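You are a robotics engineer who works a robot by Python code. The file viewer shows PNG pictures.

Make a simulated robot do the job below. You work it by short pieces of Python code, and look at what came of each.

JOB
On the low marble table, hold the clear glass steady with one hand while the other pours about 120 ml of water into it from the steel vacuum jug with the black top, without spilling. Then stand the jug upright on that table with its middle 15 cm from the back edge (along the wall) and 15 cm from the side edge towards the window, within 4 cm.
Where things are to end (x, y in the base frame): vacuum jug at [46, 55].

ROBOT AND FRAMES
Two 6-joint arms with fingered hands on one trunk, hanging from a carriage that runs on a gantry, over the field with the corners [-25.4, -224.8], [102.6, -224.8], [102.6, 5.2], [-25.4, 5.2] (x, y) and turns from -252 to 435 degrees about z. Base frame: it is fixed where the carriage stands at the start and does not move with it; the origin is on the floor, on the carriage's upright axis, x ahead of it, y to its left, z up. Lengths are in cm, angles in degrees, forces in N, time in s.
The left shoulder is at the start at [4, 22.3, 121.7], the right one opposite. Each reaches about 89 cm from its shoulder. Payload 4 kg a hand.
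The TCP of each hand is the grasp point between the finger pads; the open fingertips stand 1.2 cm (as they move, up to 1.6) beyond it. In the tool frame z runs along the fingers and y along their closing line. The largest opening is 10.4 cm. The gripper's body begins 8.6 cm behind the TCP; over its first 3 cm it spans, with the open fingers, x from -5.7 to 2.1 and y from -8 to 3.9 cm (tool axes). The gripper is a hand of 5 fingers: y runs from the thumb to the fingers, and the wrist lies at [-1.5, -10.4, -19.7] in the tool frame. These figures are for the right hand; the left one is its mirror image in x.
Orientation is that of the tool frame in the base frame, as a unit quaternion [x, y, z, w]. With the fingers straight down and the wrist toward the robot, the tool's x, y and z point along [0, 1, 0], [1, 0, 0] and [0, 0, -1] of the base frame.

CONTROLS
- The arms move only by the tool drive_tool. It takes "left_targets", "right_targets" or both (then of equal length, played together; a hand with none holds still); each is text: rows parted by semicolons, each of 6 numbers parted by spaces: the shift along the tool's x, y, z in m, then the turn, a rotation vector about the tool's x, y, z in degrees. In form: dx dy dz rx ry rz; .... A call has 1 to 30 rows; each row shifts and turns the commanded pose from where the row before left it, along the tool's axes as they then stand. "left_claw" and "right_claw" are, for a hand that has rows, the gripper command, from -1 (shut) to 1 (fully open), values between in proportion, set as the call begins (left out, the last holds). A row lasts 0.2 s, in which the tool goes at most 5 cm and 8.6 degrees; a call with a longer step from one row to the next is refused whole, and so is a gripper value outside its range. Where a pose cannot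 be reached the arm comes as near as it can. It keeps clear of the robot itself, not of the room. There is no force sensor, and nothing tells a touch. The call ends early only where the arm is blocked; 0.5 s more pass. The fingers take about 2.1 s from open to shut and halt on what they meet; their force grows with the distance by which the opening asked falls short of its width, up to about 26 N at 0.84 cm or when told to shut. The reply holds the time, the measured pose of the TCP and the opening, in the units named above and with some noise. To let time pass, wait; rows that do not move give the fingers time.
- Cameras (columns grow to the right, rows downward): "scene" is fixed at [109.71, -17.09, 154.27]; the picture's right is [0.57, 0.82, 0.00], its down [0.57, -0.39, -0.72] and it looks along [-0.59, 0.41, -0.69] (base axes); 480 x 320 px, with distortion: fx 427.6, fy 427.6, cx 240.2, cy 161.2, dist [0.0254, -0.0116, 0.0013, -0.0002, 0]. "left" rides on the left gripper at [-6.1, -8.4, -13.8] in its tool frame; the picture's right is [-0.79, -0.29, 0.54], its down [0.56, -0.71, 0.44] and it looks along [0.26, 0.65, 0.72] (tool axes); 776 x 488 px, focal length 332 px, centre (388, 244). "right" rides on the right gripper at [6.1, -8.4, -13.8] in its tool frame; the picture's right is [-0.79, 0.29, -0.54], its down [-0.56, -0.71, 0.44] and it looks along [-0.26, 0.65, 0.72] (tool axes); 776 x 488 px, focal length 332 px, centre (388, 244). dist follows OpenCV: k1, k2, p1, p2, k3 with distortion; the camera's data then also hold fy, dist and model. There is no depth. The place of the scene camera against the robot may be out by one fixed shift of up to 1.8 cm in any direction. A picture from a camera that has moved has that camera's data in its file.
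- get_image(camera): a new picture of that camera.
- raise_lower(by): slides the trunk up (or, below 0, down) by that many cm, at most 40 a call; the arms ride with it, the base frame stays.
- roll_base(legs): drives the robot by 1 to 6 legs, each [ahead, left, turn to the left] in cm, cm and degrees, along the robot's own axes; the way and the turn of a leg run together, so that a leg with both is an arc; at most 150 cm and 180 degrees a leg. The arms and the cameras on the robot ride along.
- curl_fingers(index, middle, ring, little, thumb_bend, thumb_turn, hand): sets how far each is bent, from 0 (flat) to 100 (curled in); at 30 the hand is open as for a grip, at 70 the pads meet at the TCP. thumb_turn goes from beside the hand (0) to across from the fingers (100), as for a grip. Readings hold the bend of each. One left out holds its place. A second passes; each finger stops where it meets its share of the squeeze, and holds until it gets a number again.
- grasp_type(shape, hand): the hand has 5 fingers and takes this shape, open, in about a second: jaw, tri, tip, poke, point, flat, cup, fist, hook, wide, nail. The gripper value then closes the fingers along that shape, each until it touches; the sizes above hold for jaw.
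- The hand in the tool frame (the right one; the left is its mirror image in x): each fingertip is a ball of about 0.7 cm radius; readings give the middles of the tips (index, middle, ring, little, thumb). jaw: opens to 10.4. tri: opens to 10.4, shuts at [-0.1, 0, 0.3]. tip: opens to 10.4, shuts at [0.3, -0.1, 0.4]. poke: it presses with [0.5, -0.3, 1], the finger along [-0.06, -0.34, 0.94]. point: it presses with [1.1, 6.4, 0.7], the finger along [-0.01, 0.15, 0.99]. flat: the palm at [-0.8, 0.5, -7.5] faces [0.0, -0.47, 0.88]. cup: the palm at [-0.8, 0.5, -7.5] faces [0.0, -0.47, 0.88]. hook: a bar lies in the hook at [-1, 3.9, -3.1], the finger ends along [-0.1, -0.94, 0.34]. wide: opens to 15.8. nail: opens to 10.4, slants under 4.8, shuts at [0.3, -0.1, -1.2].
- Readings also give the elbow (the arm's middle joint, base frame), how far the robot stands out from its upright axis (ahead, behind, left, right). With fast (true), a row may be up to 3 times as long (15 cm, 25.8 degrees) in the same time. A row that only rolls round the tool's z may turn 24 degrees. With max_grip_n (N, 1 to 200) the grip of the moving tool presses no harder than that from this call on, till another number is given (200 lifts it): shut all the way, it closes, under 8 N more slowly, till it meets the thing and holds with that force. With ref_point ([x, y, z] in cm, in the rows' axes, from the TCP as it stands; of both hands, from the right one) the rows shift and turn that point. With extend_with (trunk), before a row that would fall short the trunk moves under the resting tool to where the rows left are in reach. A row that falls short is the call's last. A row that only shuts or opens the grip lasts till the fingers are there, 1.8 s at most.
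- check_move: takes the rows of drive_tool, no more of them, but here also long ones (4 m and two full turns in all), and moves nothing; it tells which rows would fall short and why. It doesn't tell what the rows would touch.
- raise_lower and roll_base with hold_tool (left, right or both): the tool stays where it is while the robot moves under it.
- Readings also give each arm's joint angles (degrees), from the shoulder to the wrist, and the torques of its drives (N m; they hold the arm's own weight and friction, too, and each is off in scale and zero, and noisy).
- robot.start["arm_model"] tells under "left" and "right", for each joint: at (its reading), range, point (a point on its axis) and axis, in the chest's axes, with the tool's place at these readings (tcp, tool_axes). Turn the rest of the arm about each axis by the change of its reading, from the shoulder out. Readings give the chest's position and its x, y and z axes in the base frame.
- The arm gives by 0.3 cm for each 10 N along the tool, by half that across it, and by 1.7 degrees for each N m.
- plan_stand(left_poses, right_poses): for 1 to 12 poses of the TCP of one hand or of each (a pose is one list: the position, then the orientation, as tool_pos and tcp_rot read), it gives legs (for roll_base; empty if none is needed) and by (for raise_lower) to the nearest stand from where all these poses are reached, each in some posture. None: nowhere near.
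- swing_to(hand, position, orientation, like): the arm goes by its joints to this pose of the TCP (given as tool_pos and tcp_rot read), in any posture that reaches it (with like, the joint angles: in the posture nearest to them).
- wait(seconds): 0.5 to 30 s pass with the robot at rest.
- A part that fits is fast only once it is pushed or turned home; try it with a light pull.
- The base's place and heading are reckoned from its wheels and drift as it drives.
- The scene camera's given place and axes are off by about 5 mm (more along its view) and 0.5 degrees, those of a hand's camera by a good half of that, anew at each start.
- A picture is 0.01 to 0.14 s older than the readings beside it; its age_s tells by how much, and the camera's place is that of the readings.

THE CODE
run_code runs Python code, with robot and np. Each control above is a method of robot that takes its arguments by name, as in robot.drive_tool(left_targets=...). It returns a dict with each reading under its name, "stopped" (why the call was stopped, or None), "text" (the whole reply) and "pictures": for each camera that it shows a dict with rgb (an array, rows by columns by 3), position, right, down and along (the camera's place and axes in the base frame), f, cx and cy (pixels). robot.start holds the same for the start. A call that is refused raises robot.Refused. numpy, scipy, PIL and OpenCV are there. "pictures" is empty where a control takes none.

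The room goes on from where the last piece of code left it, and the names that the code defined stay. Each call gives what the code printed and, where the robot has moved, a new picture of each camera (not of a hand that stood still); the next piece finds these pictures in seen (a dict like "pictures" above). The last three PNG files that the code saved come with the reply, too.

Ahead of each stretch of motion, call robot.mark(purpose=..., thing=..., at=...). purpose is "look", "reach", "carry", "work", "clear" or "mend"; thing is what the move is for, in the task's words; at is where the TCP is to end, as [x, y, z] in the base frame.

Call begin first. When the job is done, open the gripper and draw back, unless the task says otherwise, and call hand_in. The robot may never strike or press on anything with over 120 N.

Request:
begin()

```text
The code runs in /workdir/runs/start0.
t: 0.0
left_tool_pos: [34.94, 38.4, 82.14]
left_tcp_rot: [0.707, 0.707, 0.0, -0.001]
left_gripper_width: 10.38
left_shape: jaw
left_bend: [30.0, 30.0, 30.0, 30.0, 30.0, 98.0]
left_fingertips: [[-1.15, 5.78, 0.32], [0.98, 5.92, 0.37], [3.18, 5.89, -0.04], [5.53, 5.53, -1.79], [-0.04, -5.84, 0.14]]
left_joint angles: [-41.9, 66.1, 0.0, 133.3, 13.5, -48.6, 56.7]
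left_joint torques: [1.71, 6.81, 2.05, 4.64, -0.86, 0.68, 0.29]
left_elbow: [-2.98, 53.53, 109.23]
right_tool_pos: [59.14, -42.47, 111.69]
right_tcp_rot: [0.708, 0.707, 0.0, 0.0]
right_gripper_width: 10.34
right_shape: jaw
right_bend: [30.0, 30.0, 30.0, 30.0, 30.0, 98.0]
right_fingertips: [[1.14, 5.81, 0.3], [-0.97, 5.91, 0.38], [-3.15, 5.88, -0.02], [-5.48, 5.42, -1.83], [0.0, -5.9, 0.22]]
right_joint angles: [53.6, 27.0, 0.0, 96.6, 28.1, -112.5, 3.2]
right_joint torques: [17.97, 5.59, 0.37, 4.57, -0.29, 0.64, -0.09]
right_elbow: [30.44, -37.9, 106.02]
trunk travel left (down, up): [-39.0, 41.0]
robot x, y, heading: [0.08, -0.06, -0.2]
stands out: [66.8, 10.9, 61.9, 48.7]
chest position: [-0.0, 0.02, 121.71]
chest axes: [[1.0, 0.0, 0.0], [0.0, 1.0, 0.0], [0.0, 0.0, 1.0]]
at 0 s; pictures: scene, right, left
```

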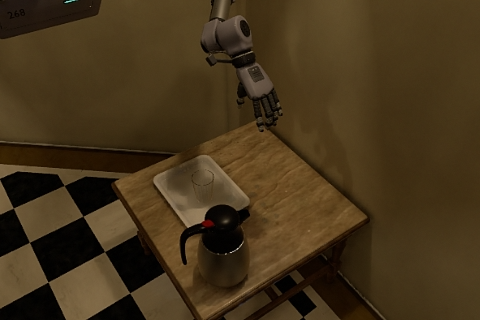

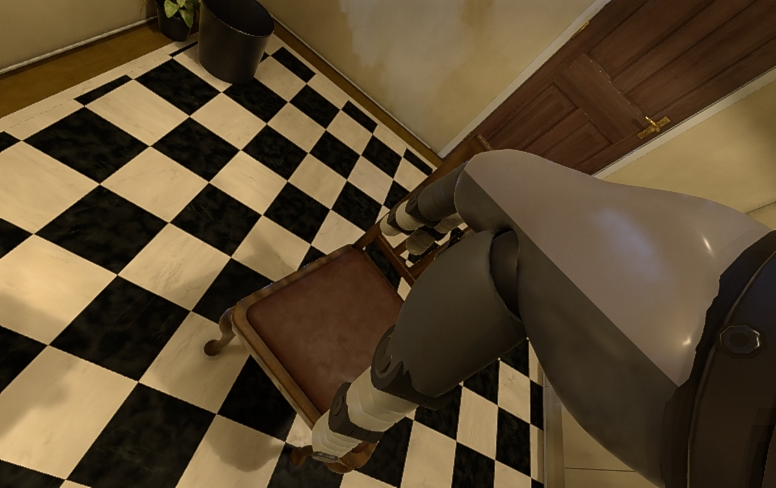

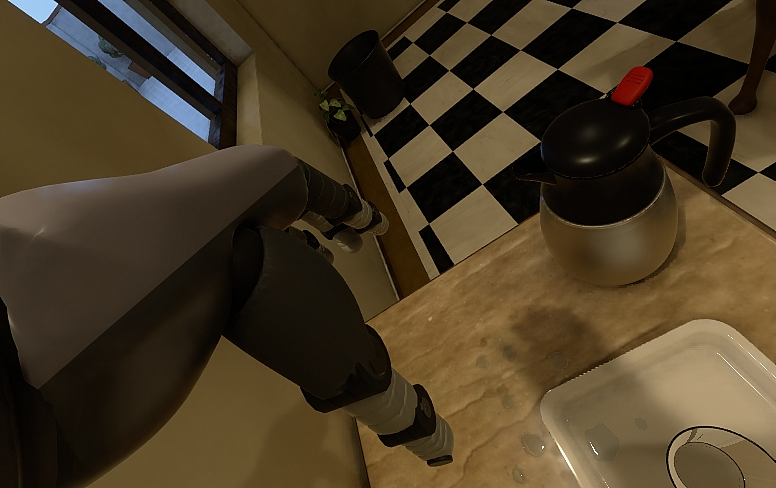

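```python
import json
from PIL import Image
s=robot.start
for k,v in s.items():
    if k not in('pictures','text'): print(k, v)
for c,p in s['pictures'].items():
    print(c,{k:v for k,v in p.items() if k!='rgb'})
def up(rgb,box,sc,name,g=1.0):
    im=Image.fromarray(np.clip(255*(rgb/255.)**g,0,255).astype(np.uint8)).crop(box)
    im=im.resize((im.width*sc,im.height*sc),Image.BICUBIC); im.save(name)
up(s['pictures']['scene']['rgb'],(100,100,380,320),4,'a.png',0.6)
up(s['pictures']['left']['rgb'],(480,40,776,320),4,'b.png',0.6)
up(s['pictures']['left']['rgb'],(480,290,776,488),4,'c.png',0.7)
```

```text
stopped None
t 0.0
left_tool_pos [34.94, 38.4, 82.14]
left_tcp_rot [0.707, 0.707, 0.0, -0.001]
left_gripper_width 10.38
left_shape jaw
left_bend [30.0, 30.0, 30.0, 30.0, 30.0, 98.0]
left_fingertips [[-1.15, 5.78, 0.32], [0.98, 5.92, 0.37], [3.18, 5.89, -0.04], [5.53, 5.53, -1.79], [-0.04, -5.84, 0.14]]
left_joint angles [-41.9, 66.1, 0.0, 133.3, 13.5, -48.6, 56.7]
left_joint torques [1.71, 6.81, 2.05, 4.64, -0.86, 0.68, 0.29]
left_elbow [-2.98, 53.53, 109.23]
right_tool_pos [59.14, -42.47, 111.69]
right_tcp_rot [0.708, 0.707, 0.0, 0.0]
right_gripper_width 10.34
right_shape jaw
right_bend [30.0, 30.0, 30.0, 30.0, 30.0, 98.0]
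right_fingertips [[1.14, 5.81, 0.3], [-0.97, 5.91, 0.38], [-3.15, 5.88, -0.02], [-5.48, 5.42, -1.83], [0.0, -5.9, 0.22]]
right_joint angles [53.6, 27.0, 0.0, 96.6, 28.1, -112.5, 3.2]
right_joint torques [17.97, 5.59, 0.37, 4.57, -0.29, 0.64, -0.09]
right_elbow [30.44, -37.9, 106.02]
trunk travel left (down, up) [-39.0, 41.0]
robot x, y, heading [0.08, -0.06, -0.2]
stands out [66.8, 10.9, 61.9, 48.7]
chest position [-0.0, 0.02, 121.71]
chest axes [[1.0, 0.0, 0.0], [0.0, 1.0, 0.0], [0.0, 0.0, 1.0]]
arm_model {'left': {'at': [-41.93, 66.13, 0.0, 133.3, 13.54, -48.63, 56.68], 'range': [[-66.0, 170.0], [-23.0, 147.0], [0.0, 0.0], [2.0, 144.0], [-164.0, 164.0], [-115.0, 115.0], [-172.0, 172.0]], 'point': [[4.0, 15.24, 0.0], [4.0, 22.3, 0.0], [1.21, 31.74, -3.11], [-3.05, 53.77, -12.38], [5.08, 49.58, -17.2], [24.52, 39.85, -19.93], [27.83, 39.85, -24.32]], 'axis': [[0.0, -1.0, 0.0], [0.744, 0.0, -0.6682], [0.0, 0.0, 0.0], [-0.6111, -0.4047, -0.6803], [-0.7269, 0.6272, 0.2798], [-0.6675, -0.5493, -0.5028], [-0.6017, 0.0001, 0.7987]], 'slides': [False, False, False, False, False, False, False], 'tcp': [34.96, 38.35, -39.65], 'tool_axes': [[0.0001, 1.0, -0.0001], [1.0, -0.0001, -0.0001], [-0.0001, -0.0001, -1.0]]}, 'right': {'at': [53.64, 27.04, 0.0, 96.58, 28.11, -112.48, 3.2], 'range': [[-66.0, 170.0], [-23.0, 147.0], [0.0, 0.0], [2.0, 144.0], [-164.0, 164.0], [-115.0, 115.0], [-172.0, 172.0]], 'point': [[4.0, -15.23, 0.0], [4.0, -22.3, 0.0], [11.4, -26.99, -5.45], [30.48, -37.95, -15.73], [37.85, -38.8, -8.54], [48.77, -43.95, 9.75], [52.08, -43.95, 5.36]], 'axis': [[0.0, -1.0, 0.0], [-0.5929, 0.0, -0.8053], [0.0, 0.0, 0.0], [-0.3661, -0.8907, 0.2696], [0.5068, 0.0521, 0.8605], [0.0447, -0.9984, 0.0341], [0.6018, -0.0003, -0.7987]], 'slides': [False, False, False, False, False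, False, False], 'tcp': [59.21, -42.46, -9.97], 'tool_axes': [[-0.0001, 1.0, -0.0005], [1.0, 0.0001, -0.0001], [-0.0001, -0.0005, -1.0]]}}
scene {'position': array([109.71, -17.09, 154.27]), 'right': array([0.567 , 0.8237, 0.    ]), 'down': array([ 0.5719, -0.3937, -0.7197]), 'along': array([-0.5928,  0.4081, -0.6943]), 'f': 427.6, 'cx': 240.2, 'cy': 161.2, 'fy': 427.6, 'dist': array([ 0.0254, -0.0116,  0.0013, -0.0002,  0.    ]), 'model': 'radial', 'age_s': 0.028}
right {'position': array([ 50.92, -36.49, 125.35]), 'right': array([ 0.2873, -0.7893,  0.5426]), 'down': array([-0.7075, -0.5568, -0.4352]), 'along': array([ 0.6457, -0.2588, -0.7184]), 'f': 332.0, 'cx': 388.0, 'cy': 244.0, 'age_s': 0.043}
left {'position': array([26.6 , 32.32, 95.77]), 'right': array([-0.2905, -0.7883, -0.5424]), 'down': array([-0.7058,  0.5594, -0.4349]), 'along': array([ 0.6461,  0.2565, -0.7188]), 'f': 332.0, 'cx': 388.0, 'cy': 244.0, 'age_s': 0.04}
at 0 s; pictures: a.png, b.png, c.png
```

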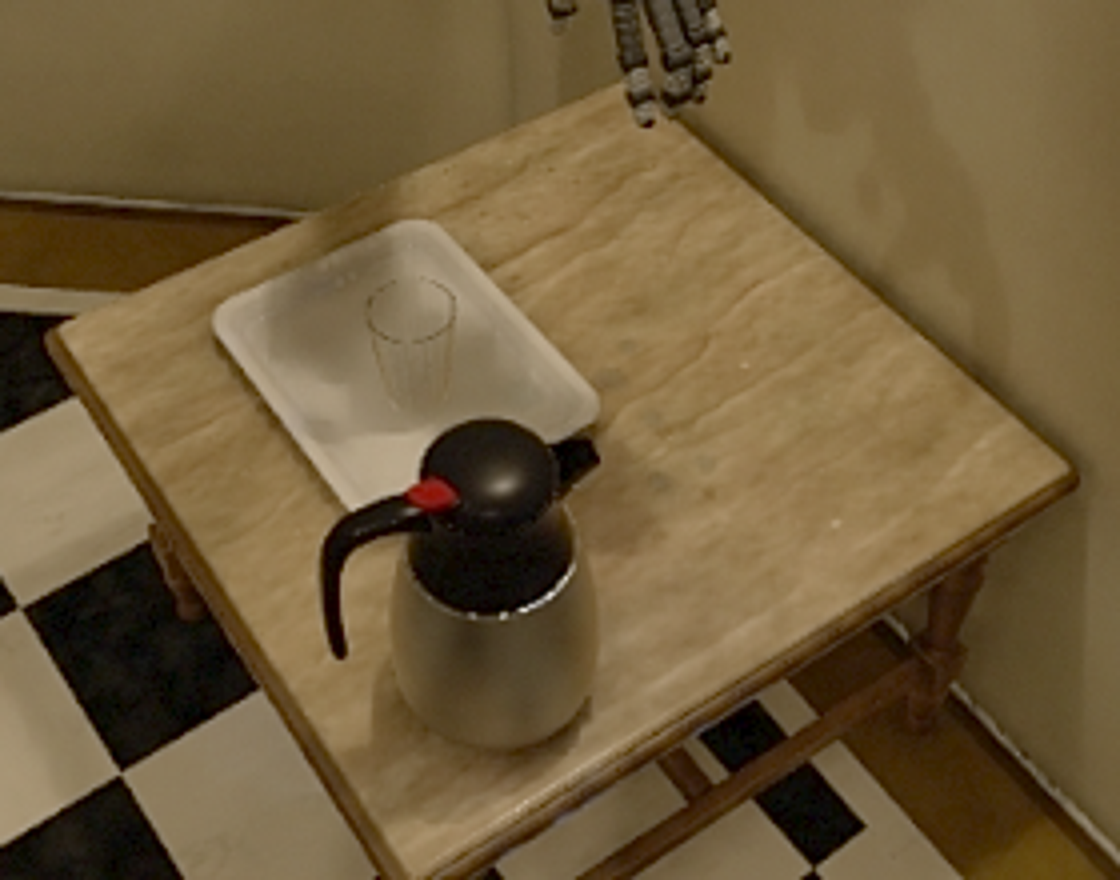

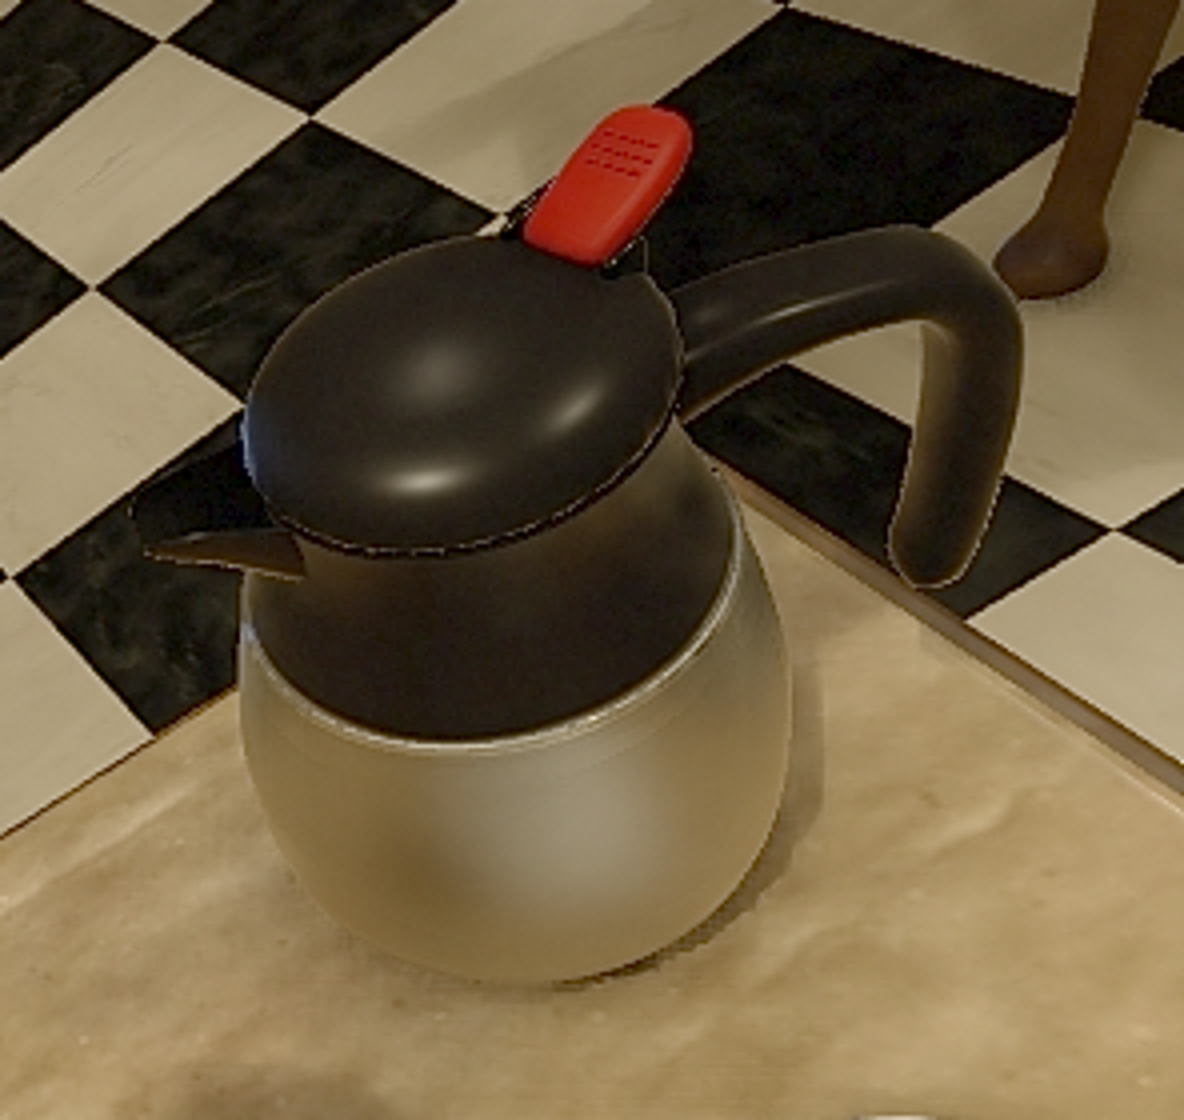

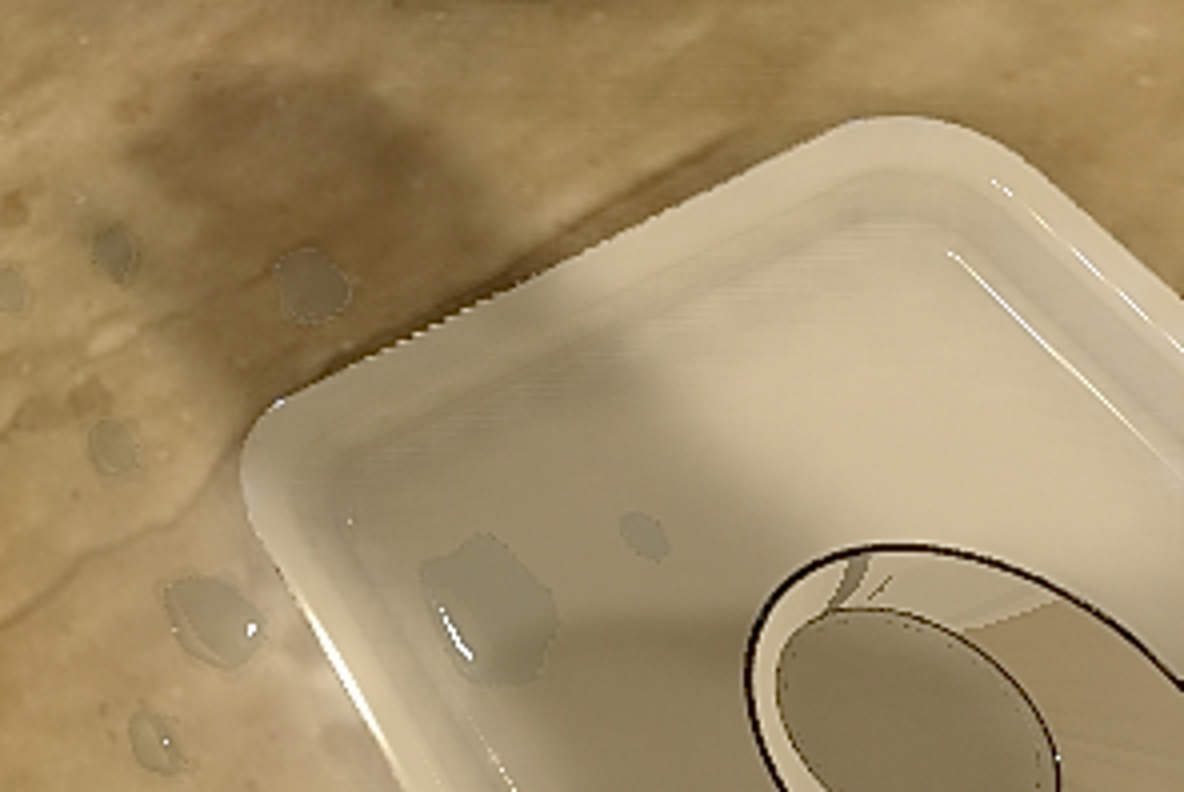

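```python
import cv2
from scipy.spatial.transform import Rotation as Rot
from scipy.optimize import least_squares
np.set_printoptions(precision=2,suppress=True,linewidth=150)
def grab(cam,n=6):
    ims=[];p=None
    for i in range(n):
        r=robot.get_image(camera=cam); p=r['pictures'][cam]; ims.append(p['rgb'].astype(float))
    p=dict(p); p['rgb']=np.mean(ims,0); return p
def camR(p): return np.array([p['right'],p['down'],p['along']],float)
def K(p): return np.array([[p['f'],0,p['cx']],[0,p.get('fy',p['f']),p['cy']],[0,0,1.]])
def ray(p,uv):
    d=np.array(p.get('dist',np.zeros(5)),float)
    n=cv2.undistortPoints(np.array([[uv]],float),K(p),d)[0,0]
    v=camR(p).T@np.array([n[0],n[1],1]); return np.array(p['position'],float),v/np.linalg.norm(v)
def proj(p,X):
    X=np.atleast_2d(np.array(X,float)); c=(X-np.array(p['position']))@camR(p).T
    d=np.array(p.get('dist',np.zeros(5)),float)
    return cv2.projectPoints(c,np.zeros(3),np.zeros(3),K(p),d)[0][:,0]
def onz(p,uv,z):
    o,v=ray(p,uv); return o+v*(z-o[2])/v[2]
def tri(*obs):
    A=np.zeros((3,3));b=np.zeros(3);rs=[ray(p,uv) for p,uv in obs]
    for o,v in rs:
        M=np.eye(3)-np.outer(v,v);A+=M;b+=M@o
    X=np.linalg.solve(A,b)
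    return X,[round(float(np.linalg.norm(np.cross(X-o,v))),2) for o,v in rs]
S0=grab('scene',10);L0=grab('left',6)
print(robot.get_image(camera='scene')['text'])
def view(p,box,sc,name,g=0.6,curves=(),grid=0):
    im=np.clip(255*(p['rgb']/255.)**g,0,255).astype(np.uint8)
    x0,y0,x1,y1=box
    im=cv2.resize(im[y0:y1,x0:x1],None,fx=sc,fy=sc,interpolation=cv2.INTER_CUBIC)
    im=np.ascontiguousarray(im)
    if grid:
        for x in range((x0//grid+1)*grid,x1,grid):
            X=int((x-x0+.5)*sc); cv2.line(im,(X,0),(X,8),(0,255,255),1); cv2.putText(im,str(x),(X-12,20),0,0.4,(0,255,255),1)
        for y in range((y0//grid+1)*grid,y1,grid):
            Y=int((y-y0+.5)*sc); cv2.line(im,(0,Y),(8,Y),(0,255,255),1); cv2.putText(im,str(y),(10,Y+4),0,0.4,(0,255,255),1)
    for X,col in curves:
        X=np.atleast_2d(X)
        X=X[(X-np.array(p['position']))@np.array(p['along'])>0.5]
        if len(X)==0: continue
        uv=(proj(p,X)-[x0,y0]+.5)*sc-.5
        for u in uv:
            if np.all(np.abs(u)<1e4): cv2.circle(im,(int(round(u[0])),int(round(u[1]))),1 if len(X)>8 else 3,col,-1)
    Image.fromarray(im).save(name)
view(S0,(160,190,270,300),10,'a.png',0.5,grid=10)
view(S0,(140,140,260,230),10,'b.png',0.8,grid=10)
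view(L0,(490,50,760,300),4,'c.png',0.5,grid=20)
```

```text
taken
at 0 s; pictures: a.png, b.png, c.png
```

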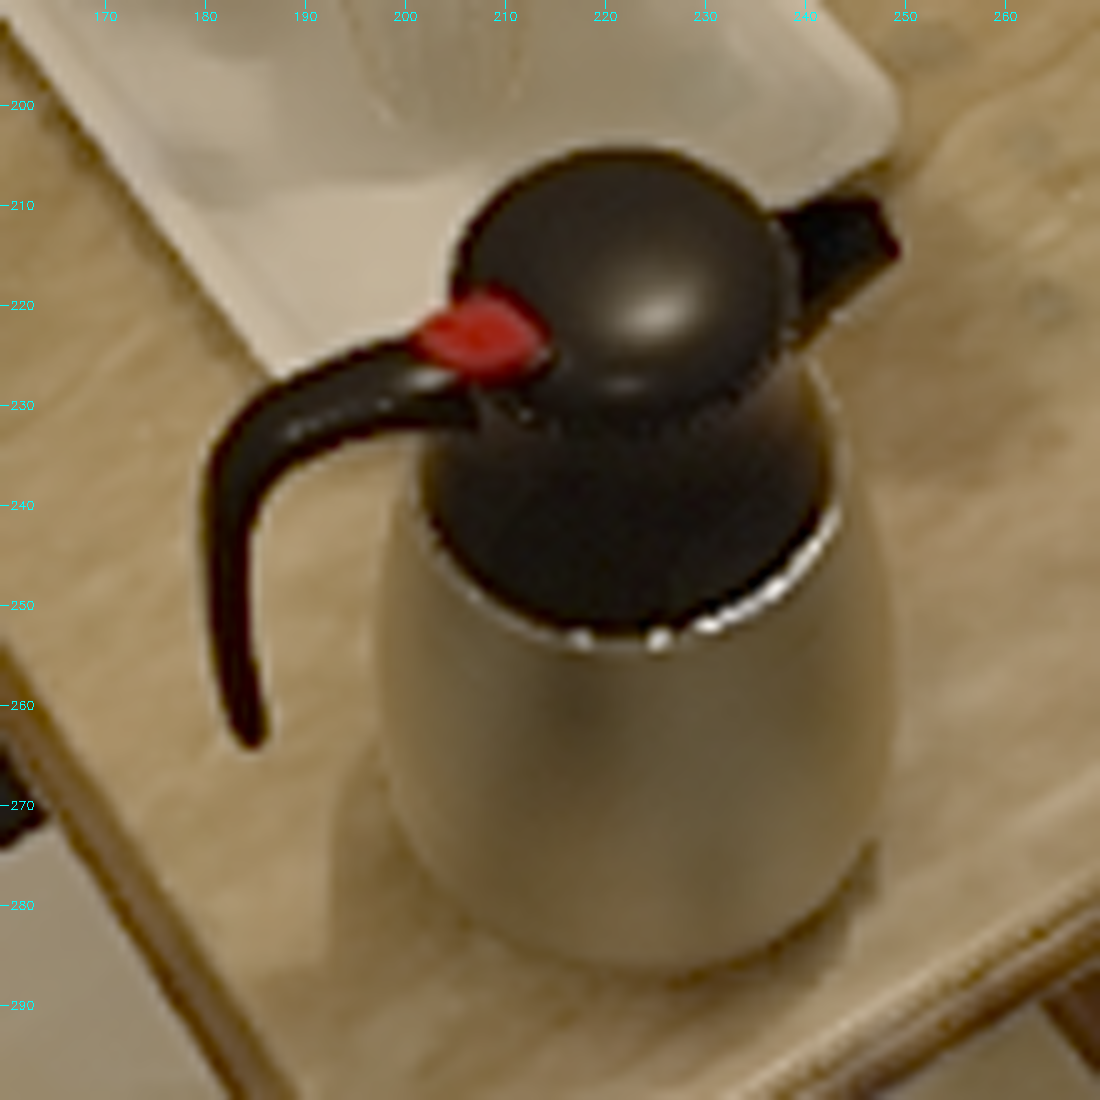

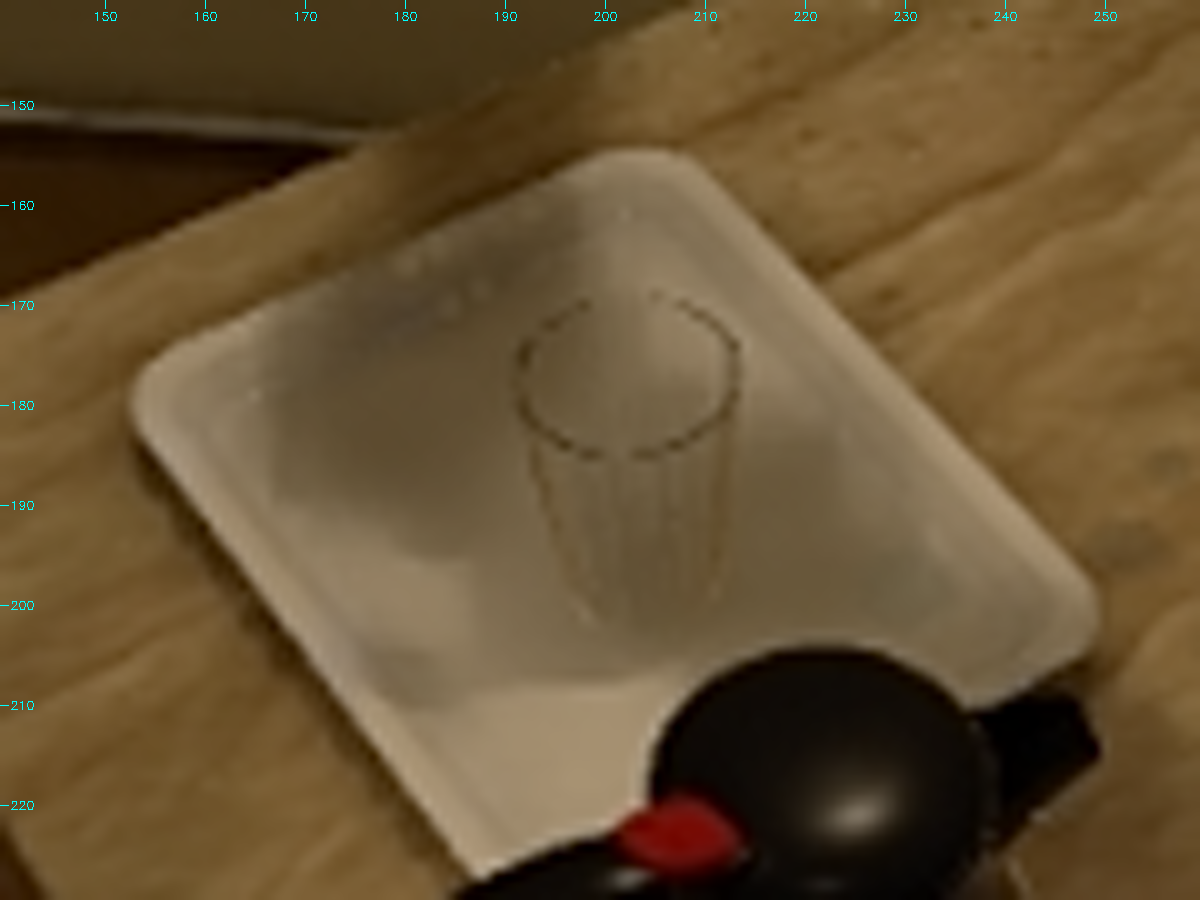

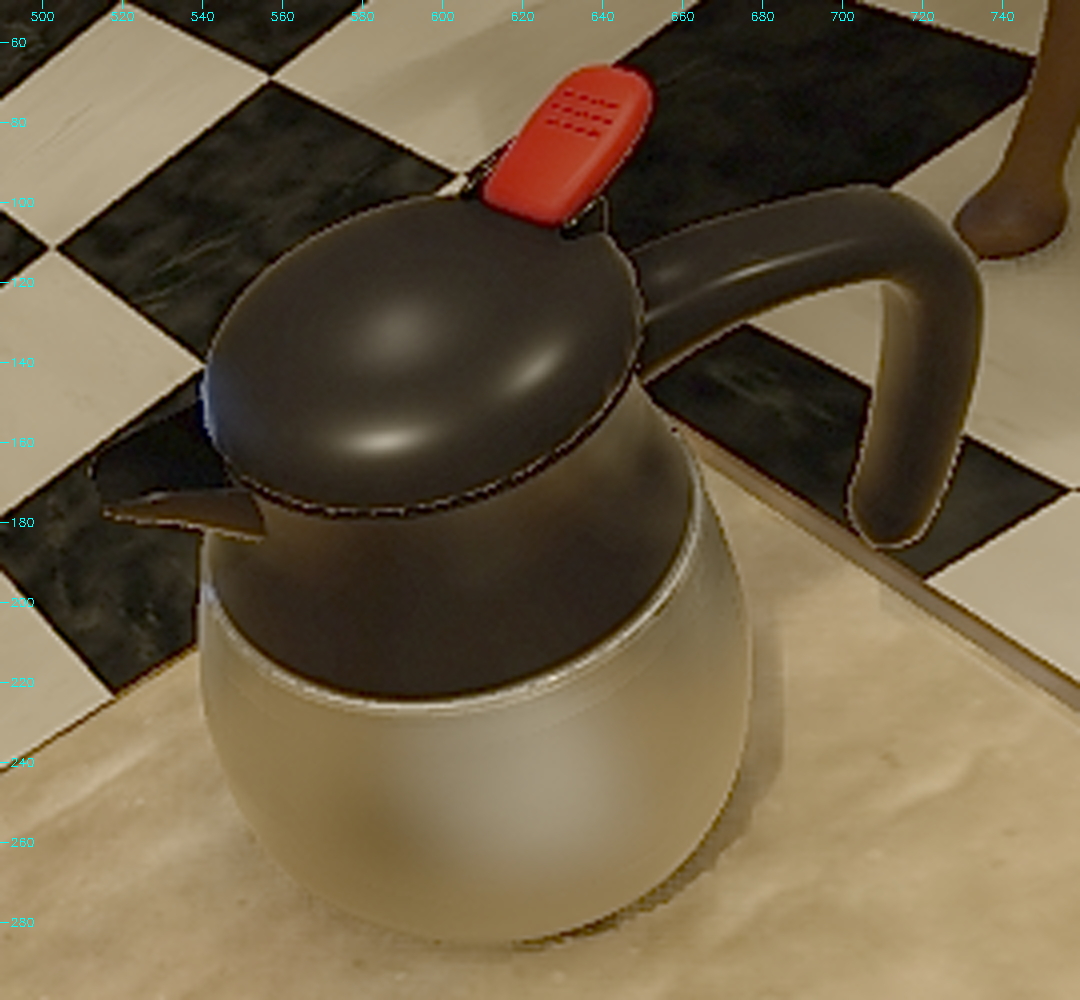

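```python
for n,a,b in [('htip',(184.5,263),(711,182)),('levtip',(203,221.5),(644,69)),('levbase',(212,222),(620,103)),('spL',(246.5,209.5),(515,178)),('spR',(249.3,215),(511.5,166)),
 ('tabcorner',(368,217.5),(364,322)),('traycorner',(248.5,202),(542,402)),('drop',(251.5,194.3),(533.5,445)),('drop2',(256.5,185.8),(519,475)),('drop3',(264,219.5),(508,353)),('lidc',(221.5,217),(594,138))]:
    print(n,*tri((S0,a),(L0,b)))
view(S0,(100,100,380,320),4,'a.png',0.6,grid=20)
view(L0,(330,150,776,488),3,'b.png',0.6,grid=20)
```

```text
htip [45.92  8.05 50.08] [0.18, 0.18]
levtip [49.78 13.16 69.15] [0.23, 0.23]
levbase [49.78 15.57 67.21] [0.12, 0.12]
spL [50.5  26.3  65.72] [0.49, 0.49]
spR [52.33 25.79 65.6 ] [0.39, 0.39]
tabcorner [61.07 64.46 43.78] [2.24, 2.24]
traycorner [34.06 38.8  44.66] [0.36, 0.36]
drop [30.41 42.78 42.67] [0.43, 0.43]
drop2 [28.22 46.37 42.84] [0.3, 0.3]
drop3 [41.87 39.65 42.9 ] [0.46, 0.46]
lidc [48.97 18.9  66.04] [0.09, 0.09]
at 0 s; pictures: a.png, b.png
```

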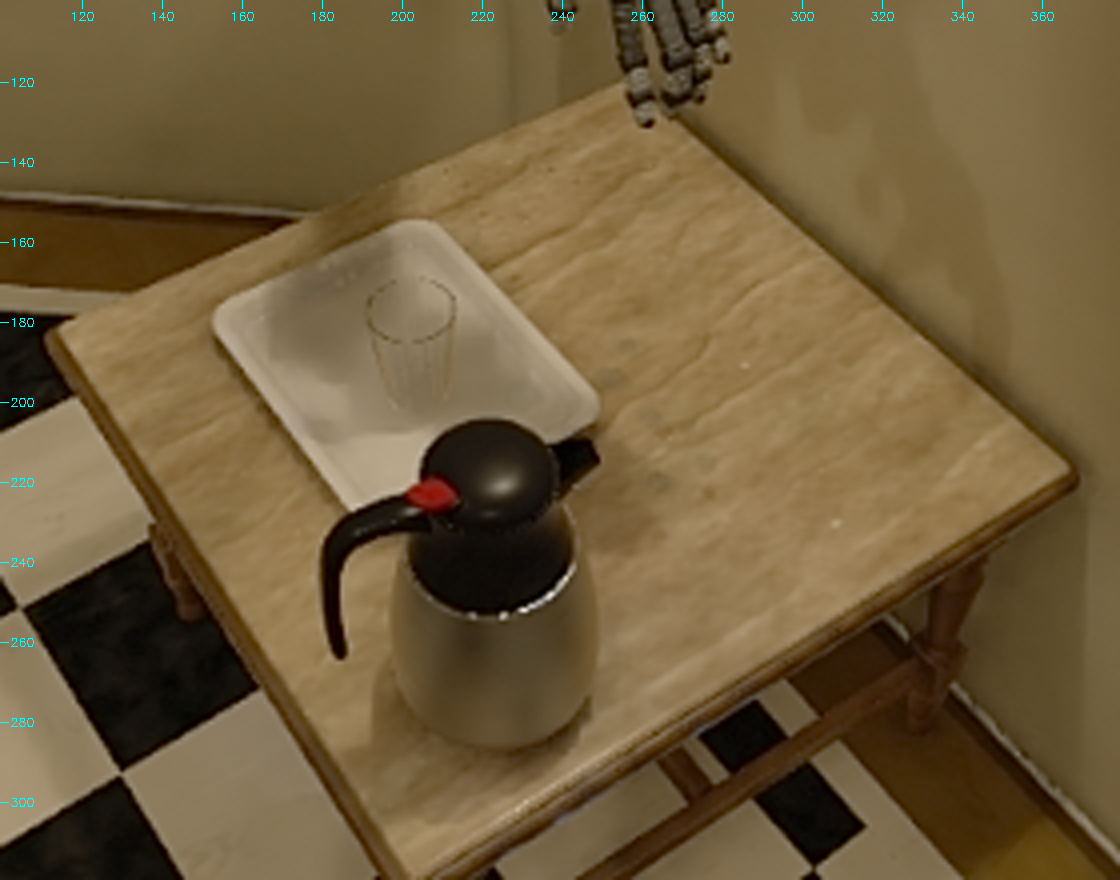

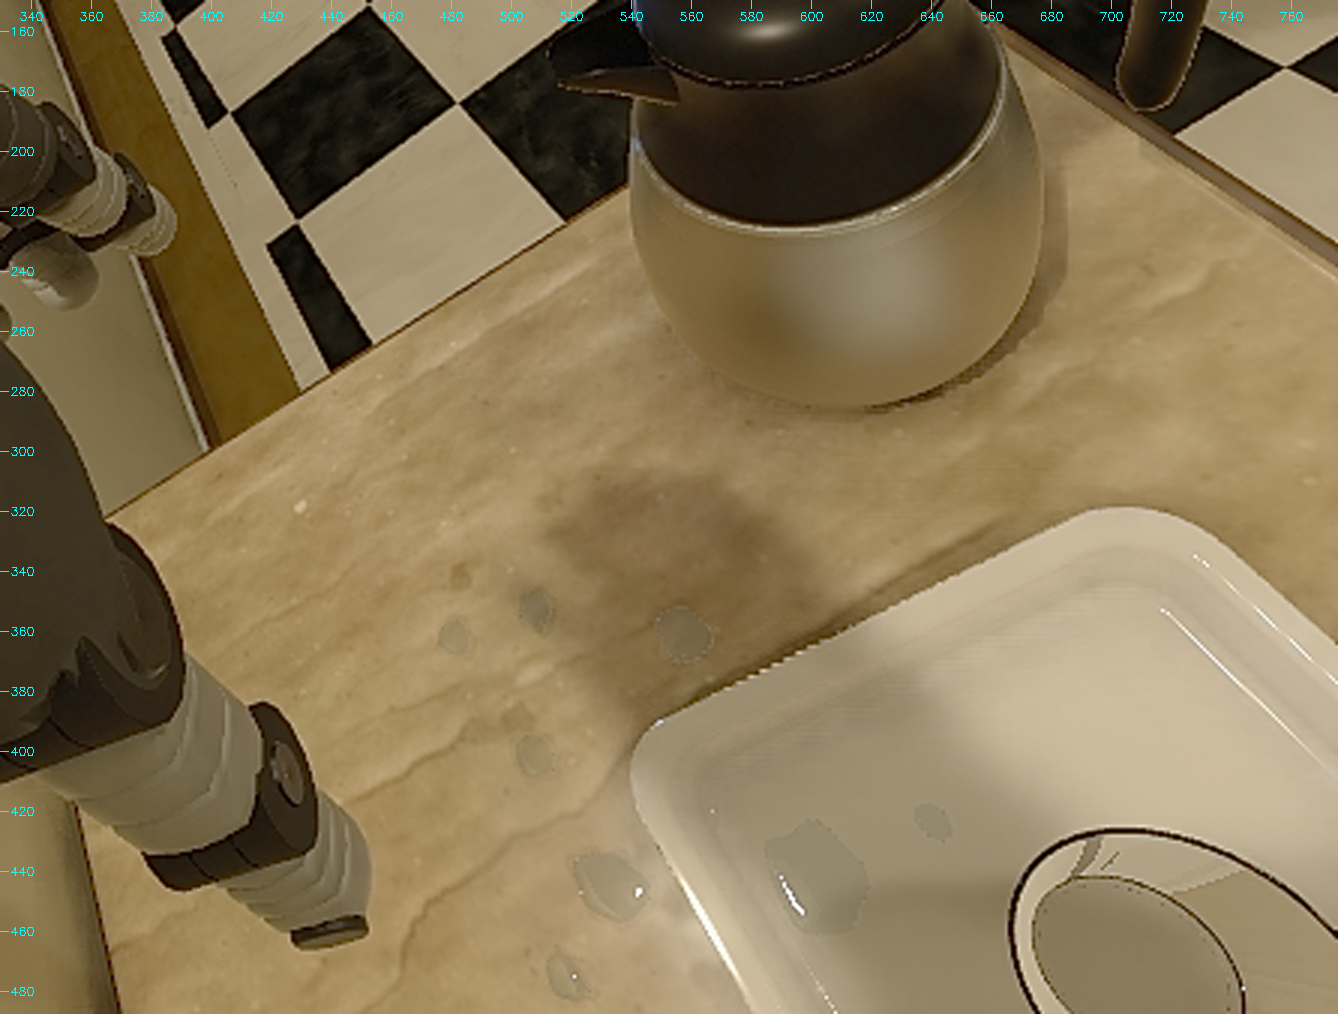

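```python
def pose(r,h): return np.array(r[h+'_tool_pos'],float),Rot.from_quat(r[h+'_tcp_rot']).as_matrix()
def tips(r,h):
    p,R=pose(r,h); return p+np.array(r[h+'_fingertips'])@R.T
T=tips(s,'left'); print(T,proj(S0,T))
view(S0,(215,70,295,140),12,'a.png',0.6,[(T,(255,0,0))],grid=10)
for uv in [(113,182),(367,217),(256.5,120),(206,317)]: print(onz(S0,uv,42.8))
for uv in [(366,321),(538,212),(665,160),(775,240),(356,420),(369,487)]: print('L',onz(L0,uv,42.8))
print('white spot',tri((S0,(308.3,230.3)),(L0,(429.3,318.3))))
print('dark spot',tri((S0,(277,223)),(L0,(483,341))))
view(L0,(640,400,776,488),8,'b.png',0.8,grid=10)
```

```text
[[40.72 37.25 81.81]
 [40.86 39.38 81.76]
 [40.83 41.58 82.18]
 [40.47 43.93 83.93]
 [29.1  38.36 82.01]] [[261.48 128.39]
 [268.19 125.92]
 [274.73 121.71]
 [281.19 112.79]
 [240.09 104.73]]
[-2.41  5.02 42.8 ]
[60.08 67.87 42.8 ]
[-2.   68.07 42.8 ]
[59.47  6.22 42.8 ]
L [60.51 61.96 42.8 ]
L [60.09 23.5  42.8 ]
L [55.66  5.23 42.8 ]
L [39.04  5.98 42.8 ]
L [44.31 69.46 42.8 ]
L [34.29 69.76 42.8 ]
white spot (array([53.38, 48.76, 43.01]), [0.49, 0.49])
dark spot (array([45.32, 42.25, 42.8 ]), [0.37, 0.37])
at 0 s; pictures: a.png, b.png
```

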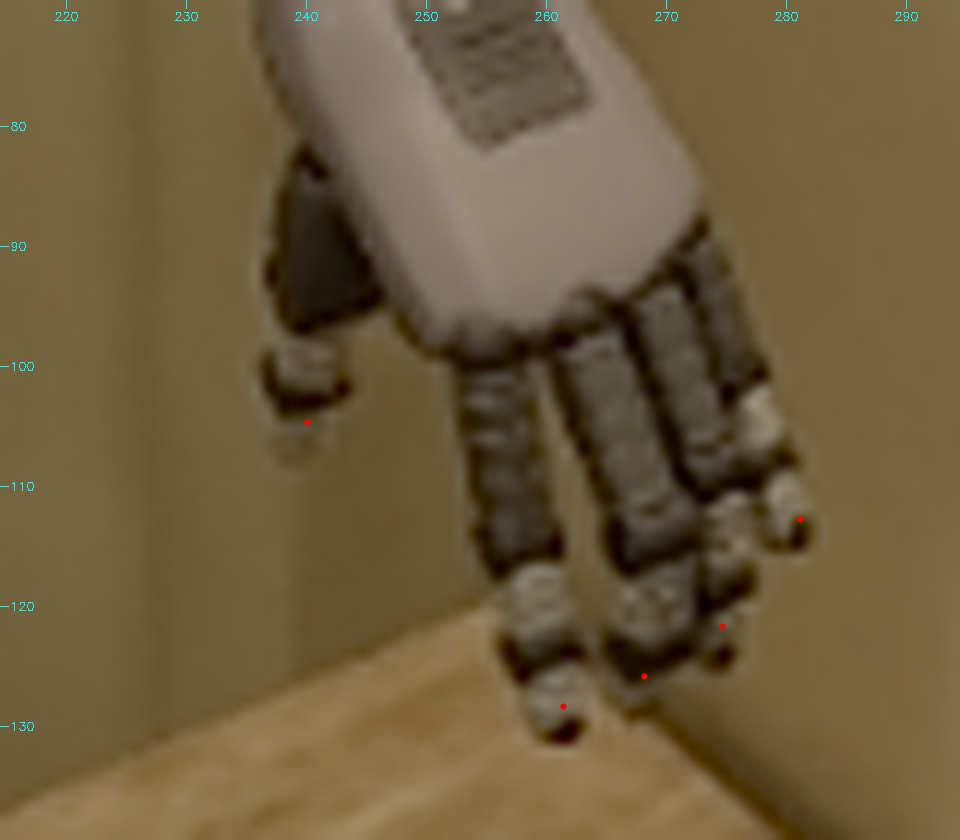

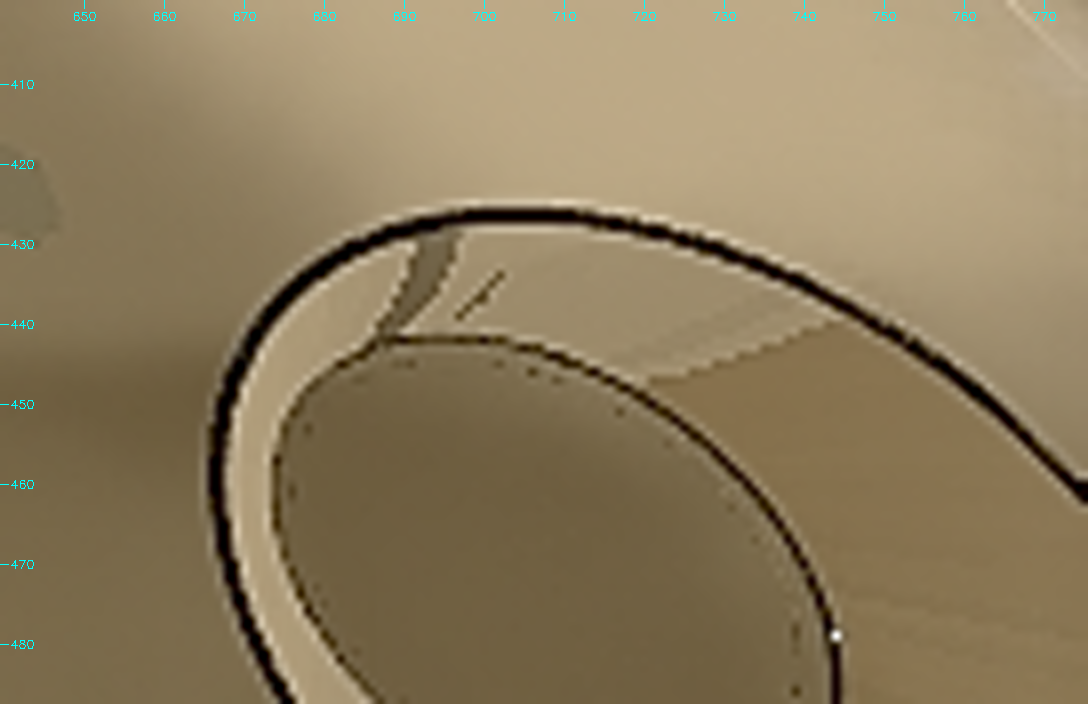

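```python
def adj(p,d):
    q=dict(p); Rr=Rot.from_rotvec(np.radians(d[3:])).as_matrix()
    q['position']=np.array(p['position'])+d[:3]
    for k in('right','down','along'): q[k]=Rr@np.array(p[k])
    return q
pairs=[((251.5,194.3),(533.5,445)),((256.5,185.8),(519,475)),((264,219.5),(508,353)),((308.3,230.3),(429.3,318.3)),((277,223),(483,341))]
ftip=[(0,(260.7,128.5)),(1,(267.3,126.5)),(2,(274.2,122)),(3,(280.2,112.8)),(4,(239,105.5))]
def res(x):
    Sx=adj(S0,x[:6]);Lx=adj(L0,x[6:12]);zt=x[12];r=[]
    for a,b in pairs: r+=list((onz(Sx,a,zt)-onz(Lx,b,zt))[:2]/0.25)
    for i,uv in ftip: r+=list((proj(Sx,T[i])[0]-uv)/0.7)
    r+=list(x[:3]/1.0)+list(x[3:6]/0.35)+list(x[6:9]/0.25)+list(x[9:12]/0.25)
    return r
o=least_squares(res,np.r_[np.zeros(12),43]);print(o.x,o.cost)
dS=o.x[:6];S=adj(S0,dS);L=adj(L0,o.x[6:12]);ZT=o.x[12]
def circ(c,r,n=90):
    t=np.linspace(0,2*np.pi,n);return np.c_[c[0]+r*np.cos(t),c[1]+r*np.sin(t),np.full(n,c[2])]
def fitc(obs,x0):
    def f(x):
        return [ (np.linalg.norm(onz(p,uv,x[2])[:2]-x[:2])-x[3]) for p,uv in obs]
    o=least_squares(f,x0);return o.x,np.std(o.fun)
rimS=[(191.5,177),(192.5,174),(197,170.2),(206,169),(210,171),(213.3,176),(212.3,180),(208,183.8),(203,185.2),(198,184.7),(194,182.7)]
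rimL=[(705,426.3),(690,428),(678,434.8),(669,447),(666.3,459),(668.5,473),(675,486),(725,429.5),(745,437.7),(760,447.5),(774,460)]
print('rim',fitc([(S,u) for u in rimS]+[(L,u) for u in rimL],[24,27,54,3.5]))
botL=[(695,441.8),(680,446.5),(674,458),(676,472),(686,486),(710,444),(725,452.5),(737,464),(743.8,480)]
for z in(43.5,44,44.5):
    P=np.array([onz(L,u,z)[:2] for u in botL]);oo=least_squares(lambda x:np.linalg.norm(P-x[:2],axis=1)-x[2],[24,27,3]);print(z,oo.x)
ringS=[(201.5,240),(204,246),(210,250.8),(217.5,253.4),(225,253.5),(231,252),(237,248.5),(241.5,243.5),(243,238)]
ringL=[(541,198),(548,209),(560,218.5),(580,225),(600,225.5),(625,219.5),(645,207.5),(658,193),(664.5,175)]
print('ring',fitc([(S,u) for u in ringS]+[(L,u) for u in ringL],[49,19,60,5.5]))
lidS=[(204.7,217),(207,211),(213,206),(222,204.3),(231,206.5),(237,212),(239,219),(237,225),(232,230)]
lidL=[(541,152),(546,165),(560,174),(580,177.5),(600,176),(620,168.5),(640,153),(649.5,135),(648,118)]
print('lid',fitc([(S,u) for u in lidS]+[(L,u) for u in lidL],[49,19,66,4.5]))
for n,a,b in [('htip',(184.5,263),(711,182)),('levtip',(203,221.5),(644,69)),('levbase',(212,222),(620,103)),('spL',(246.5,209.5),(515,178)),('spR',(249.3,215),(511.5,166))]:
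    print(n,*tri((S,a),(L,b)))
```

```text
[-0.    0.05 -0.16  0.2  -0.02  0.   -0.04 -0.17 -0.09 -0.18  0.08 -0.08 42.94] 2.4877076706923433
rim (array([22.69, 28.08, 53.44,  3.61]), np.float64(0.10201783913525546))
43.5 [22.52 27.95  2.61]
44 [22.56 27.99  2.59]
44.5 [22.6  28.03  2.56]
ring (array([49.26, 18.92, 58.59,  5.89]), np.float64(0.06642620677029082))
lid (array([49.18, 18.93, 65.91,  4.63]), np.float64(0.10717198489898651))
htip [45.88  8.13 50.25] [0.16, 0.16]
levtip [49.71 13.23 69.2 ] [0.06, 0.06]
levbase [49.72 15.63 67.27] [0.18, 0.18]
spL [50.47 26.31 65.75] [0.17, 0.17]
spR [52.3  25.8  65.63] [0.07, 0.07]
at 0 s; pictures: none, as the robot has not moved
```

```python
JC=np.array([49.22,18.92]);JA=np.radians(73.0)
jf=np.array([np.cos(JA),np.sin(JA),0]);jl=np.array([-np.sin(JA),np.cos(JA),0]);ez=np.array([0,0,1.])
def onplane(p,uv,off=0):
    o,v=ray(p,uv);c=np.r_[JC,0]+jl*off;t=(c-o)@jl/(v@jl);X=o+t*v;return np.array([(X-c)@jf,X[2]])
print('left cam dir in jug frame',(np.r_[46,8,57]-L['position'])@np.array([jf,jl,ez]).T,'scene',(np.r_[46,8,57]-S['position'])@np.array([jf,jl,ez]).T)
def px(x0,y0,sc,l): return [((a+.5)/sc+x0-.5,(b+.5)/sc+y0-.5) for a,b in l]
HLo=px(490,50,4,[(630,247),(700,218),(780,197),(850,185),(900,190),(950,228),(980,280),(983,330),(972,410),(955,475),(930,527),(890,547)])
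HLi=px(490,50,4,[(645,380),(700,345),(770,308),(840,285),(880,282),(882,330),(876,400),(860,460),(848,500),(856,532)])
HSo=px(160,190,10,[(410,337),(350,350),(290,378),(240,410),(210,455),(203,520),(206,600),(212,680),(228,735),(252,750)])
HSi=px(160,190,10,[(470,430),(400,430),(340,442),(290,470),(260,510),(252,570),(252,650),(262,710),(268,735)])
for n,p,l in[('Lo',L,HLo),('Li',L,HLi),('So',S,HSo),('Si',S,HSi)]:
    print(n,np.array([onplane(p,u) for u in l]).T)
# body profile from silhouettes
def mind(p,uv):
    o,v=ray(p,uv);t=-((o[:2]-JC)@v[:2])/(v[:2]@v[:2]);X=o+t*v;return np.linalg.norm(X[:2]-JC),X[2]
print([np.round(mind(S,u),1) for u in px(160,190,10,[(400,500),(378,600),(373,660),(385,750),(410,830),(850,470),(885,580),(897,670),(890,780),(870,840)])])
print([np.round(mind(L,u),1) for u in px(490,50,4,[(200,600),(200,680),(215,750),(700,460),(735,550),(751,650),(745,740),(645,390)])])
print('base',[round(np.linalg.norm(onz(S,u,ZT+.4)[:2]-JC),1) for u in px(160,190,10,[(480,915),(560,955),(650,970),(740,955),(820,910)])],[round(np.linalg.norm(onz(L,u,ZT+.4)[:2]-JC),1) for u in px(490,50,4,[(400,925),(500,943),(600,922),(680,862)])])
def J(f,l,z): return np.r_[JC,0]+np.outer(f,jf)+np.outer(l,jl)+np.outer(z,ez)
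t=np.linspace(-1,1,60)
cur=[(circ([*JC,65.9],4.63),(0,255,0)),(circ([*JC,58.6],5.9),(0,255,0)),(J(t*7,t*0,t*0+67.3),(0,255,255)),(J(t*7,t*0,t*0+69.2),(255,255,0))]
view(S,(160,190,270,300),8,'a.png',0.5,cur,grid=10)
view(L,(490,50,760,300),4,'b.png',0.5,cur,grid=20)
view(L,(580,55,680,135),11,'c.png',0.45,grid=20)
```

```text
left cam dir in jug frame [-17.41 -25.65 -38.68] scene [  5.32  68.25 -97.11]
Lo [[ -4.8   -6.14  -7.64  -8.95  -9.93 -11.1  -12.01 -12.4  -12.74 -12.84 -12.64 -11.76]
 [ 66.27  66.24  65.84  65.29  64.47  62.51  60.19  58.16  54.8   51.84  49.43  49.01]]
Li [[ -5.22  -6.36  -7.75  -9.13  -9.94 -10.22 -10.46 -10.42 -10.37 -10.77]
 [ 61.29  61.83  62.19  62.02  61.56  59.68  56.81  54.25  52.41  50.51]]
So [[ -5.55  -7.12  -8.74 -10.12 -11.05 -11.49 -11.74 -11.92 -11.73 -11.14]
 [ 65.97  66.04  65.51  64.71  63.17  60.5   56.98  53.26  50.46  49.43]]
Si [[ -4.19  -6.05  -7.66  -9.05  -9.97 -10.41 -10.72 -10.7  -10.63]
 [ 61.47  62.22  62.35  61.7   60.31  57.78  54.16  51.23  49.95]]
[array([ 6.2, 57.9]), array([ 7.1, 53.5]), array([ 7.4, 50.7]), array([ 7.3, 46.1]), array([ 6.9, 41.7]), array([ 6.2, 58.2]), array([ 7.2, 53.2]), array([ 7.6, 48.8]), array([ 7.5, 43.1]), array([ 7. , 39.6])]
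[array([ 6.2, 59.1]), array([ 7. , 55.1]), array([ 7.5, 50.7]), array([ 5.9, 60.9]), array([ 6.8, 57.3]), array([ 7.5, 52.5]), array([ 7.7, 47.1]), array([ 4.8, 63.5])]
base [np.float64(6.6), np.float64(6.5), np.float64(6.7), np.float64(6.9), np.float64(7.2)] [np.float64(6.8), np.float64(7.1), np.float64(7.2), np.float64(7.2)]
at 0 s; pictures: a.png, b.png, c.png
```

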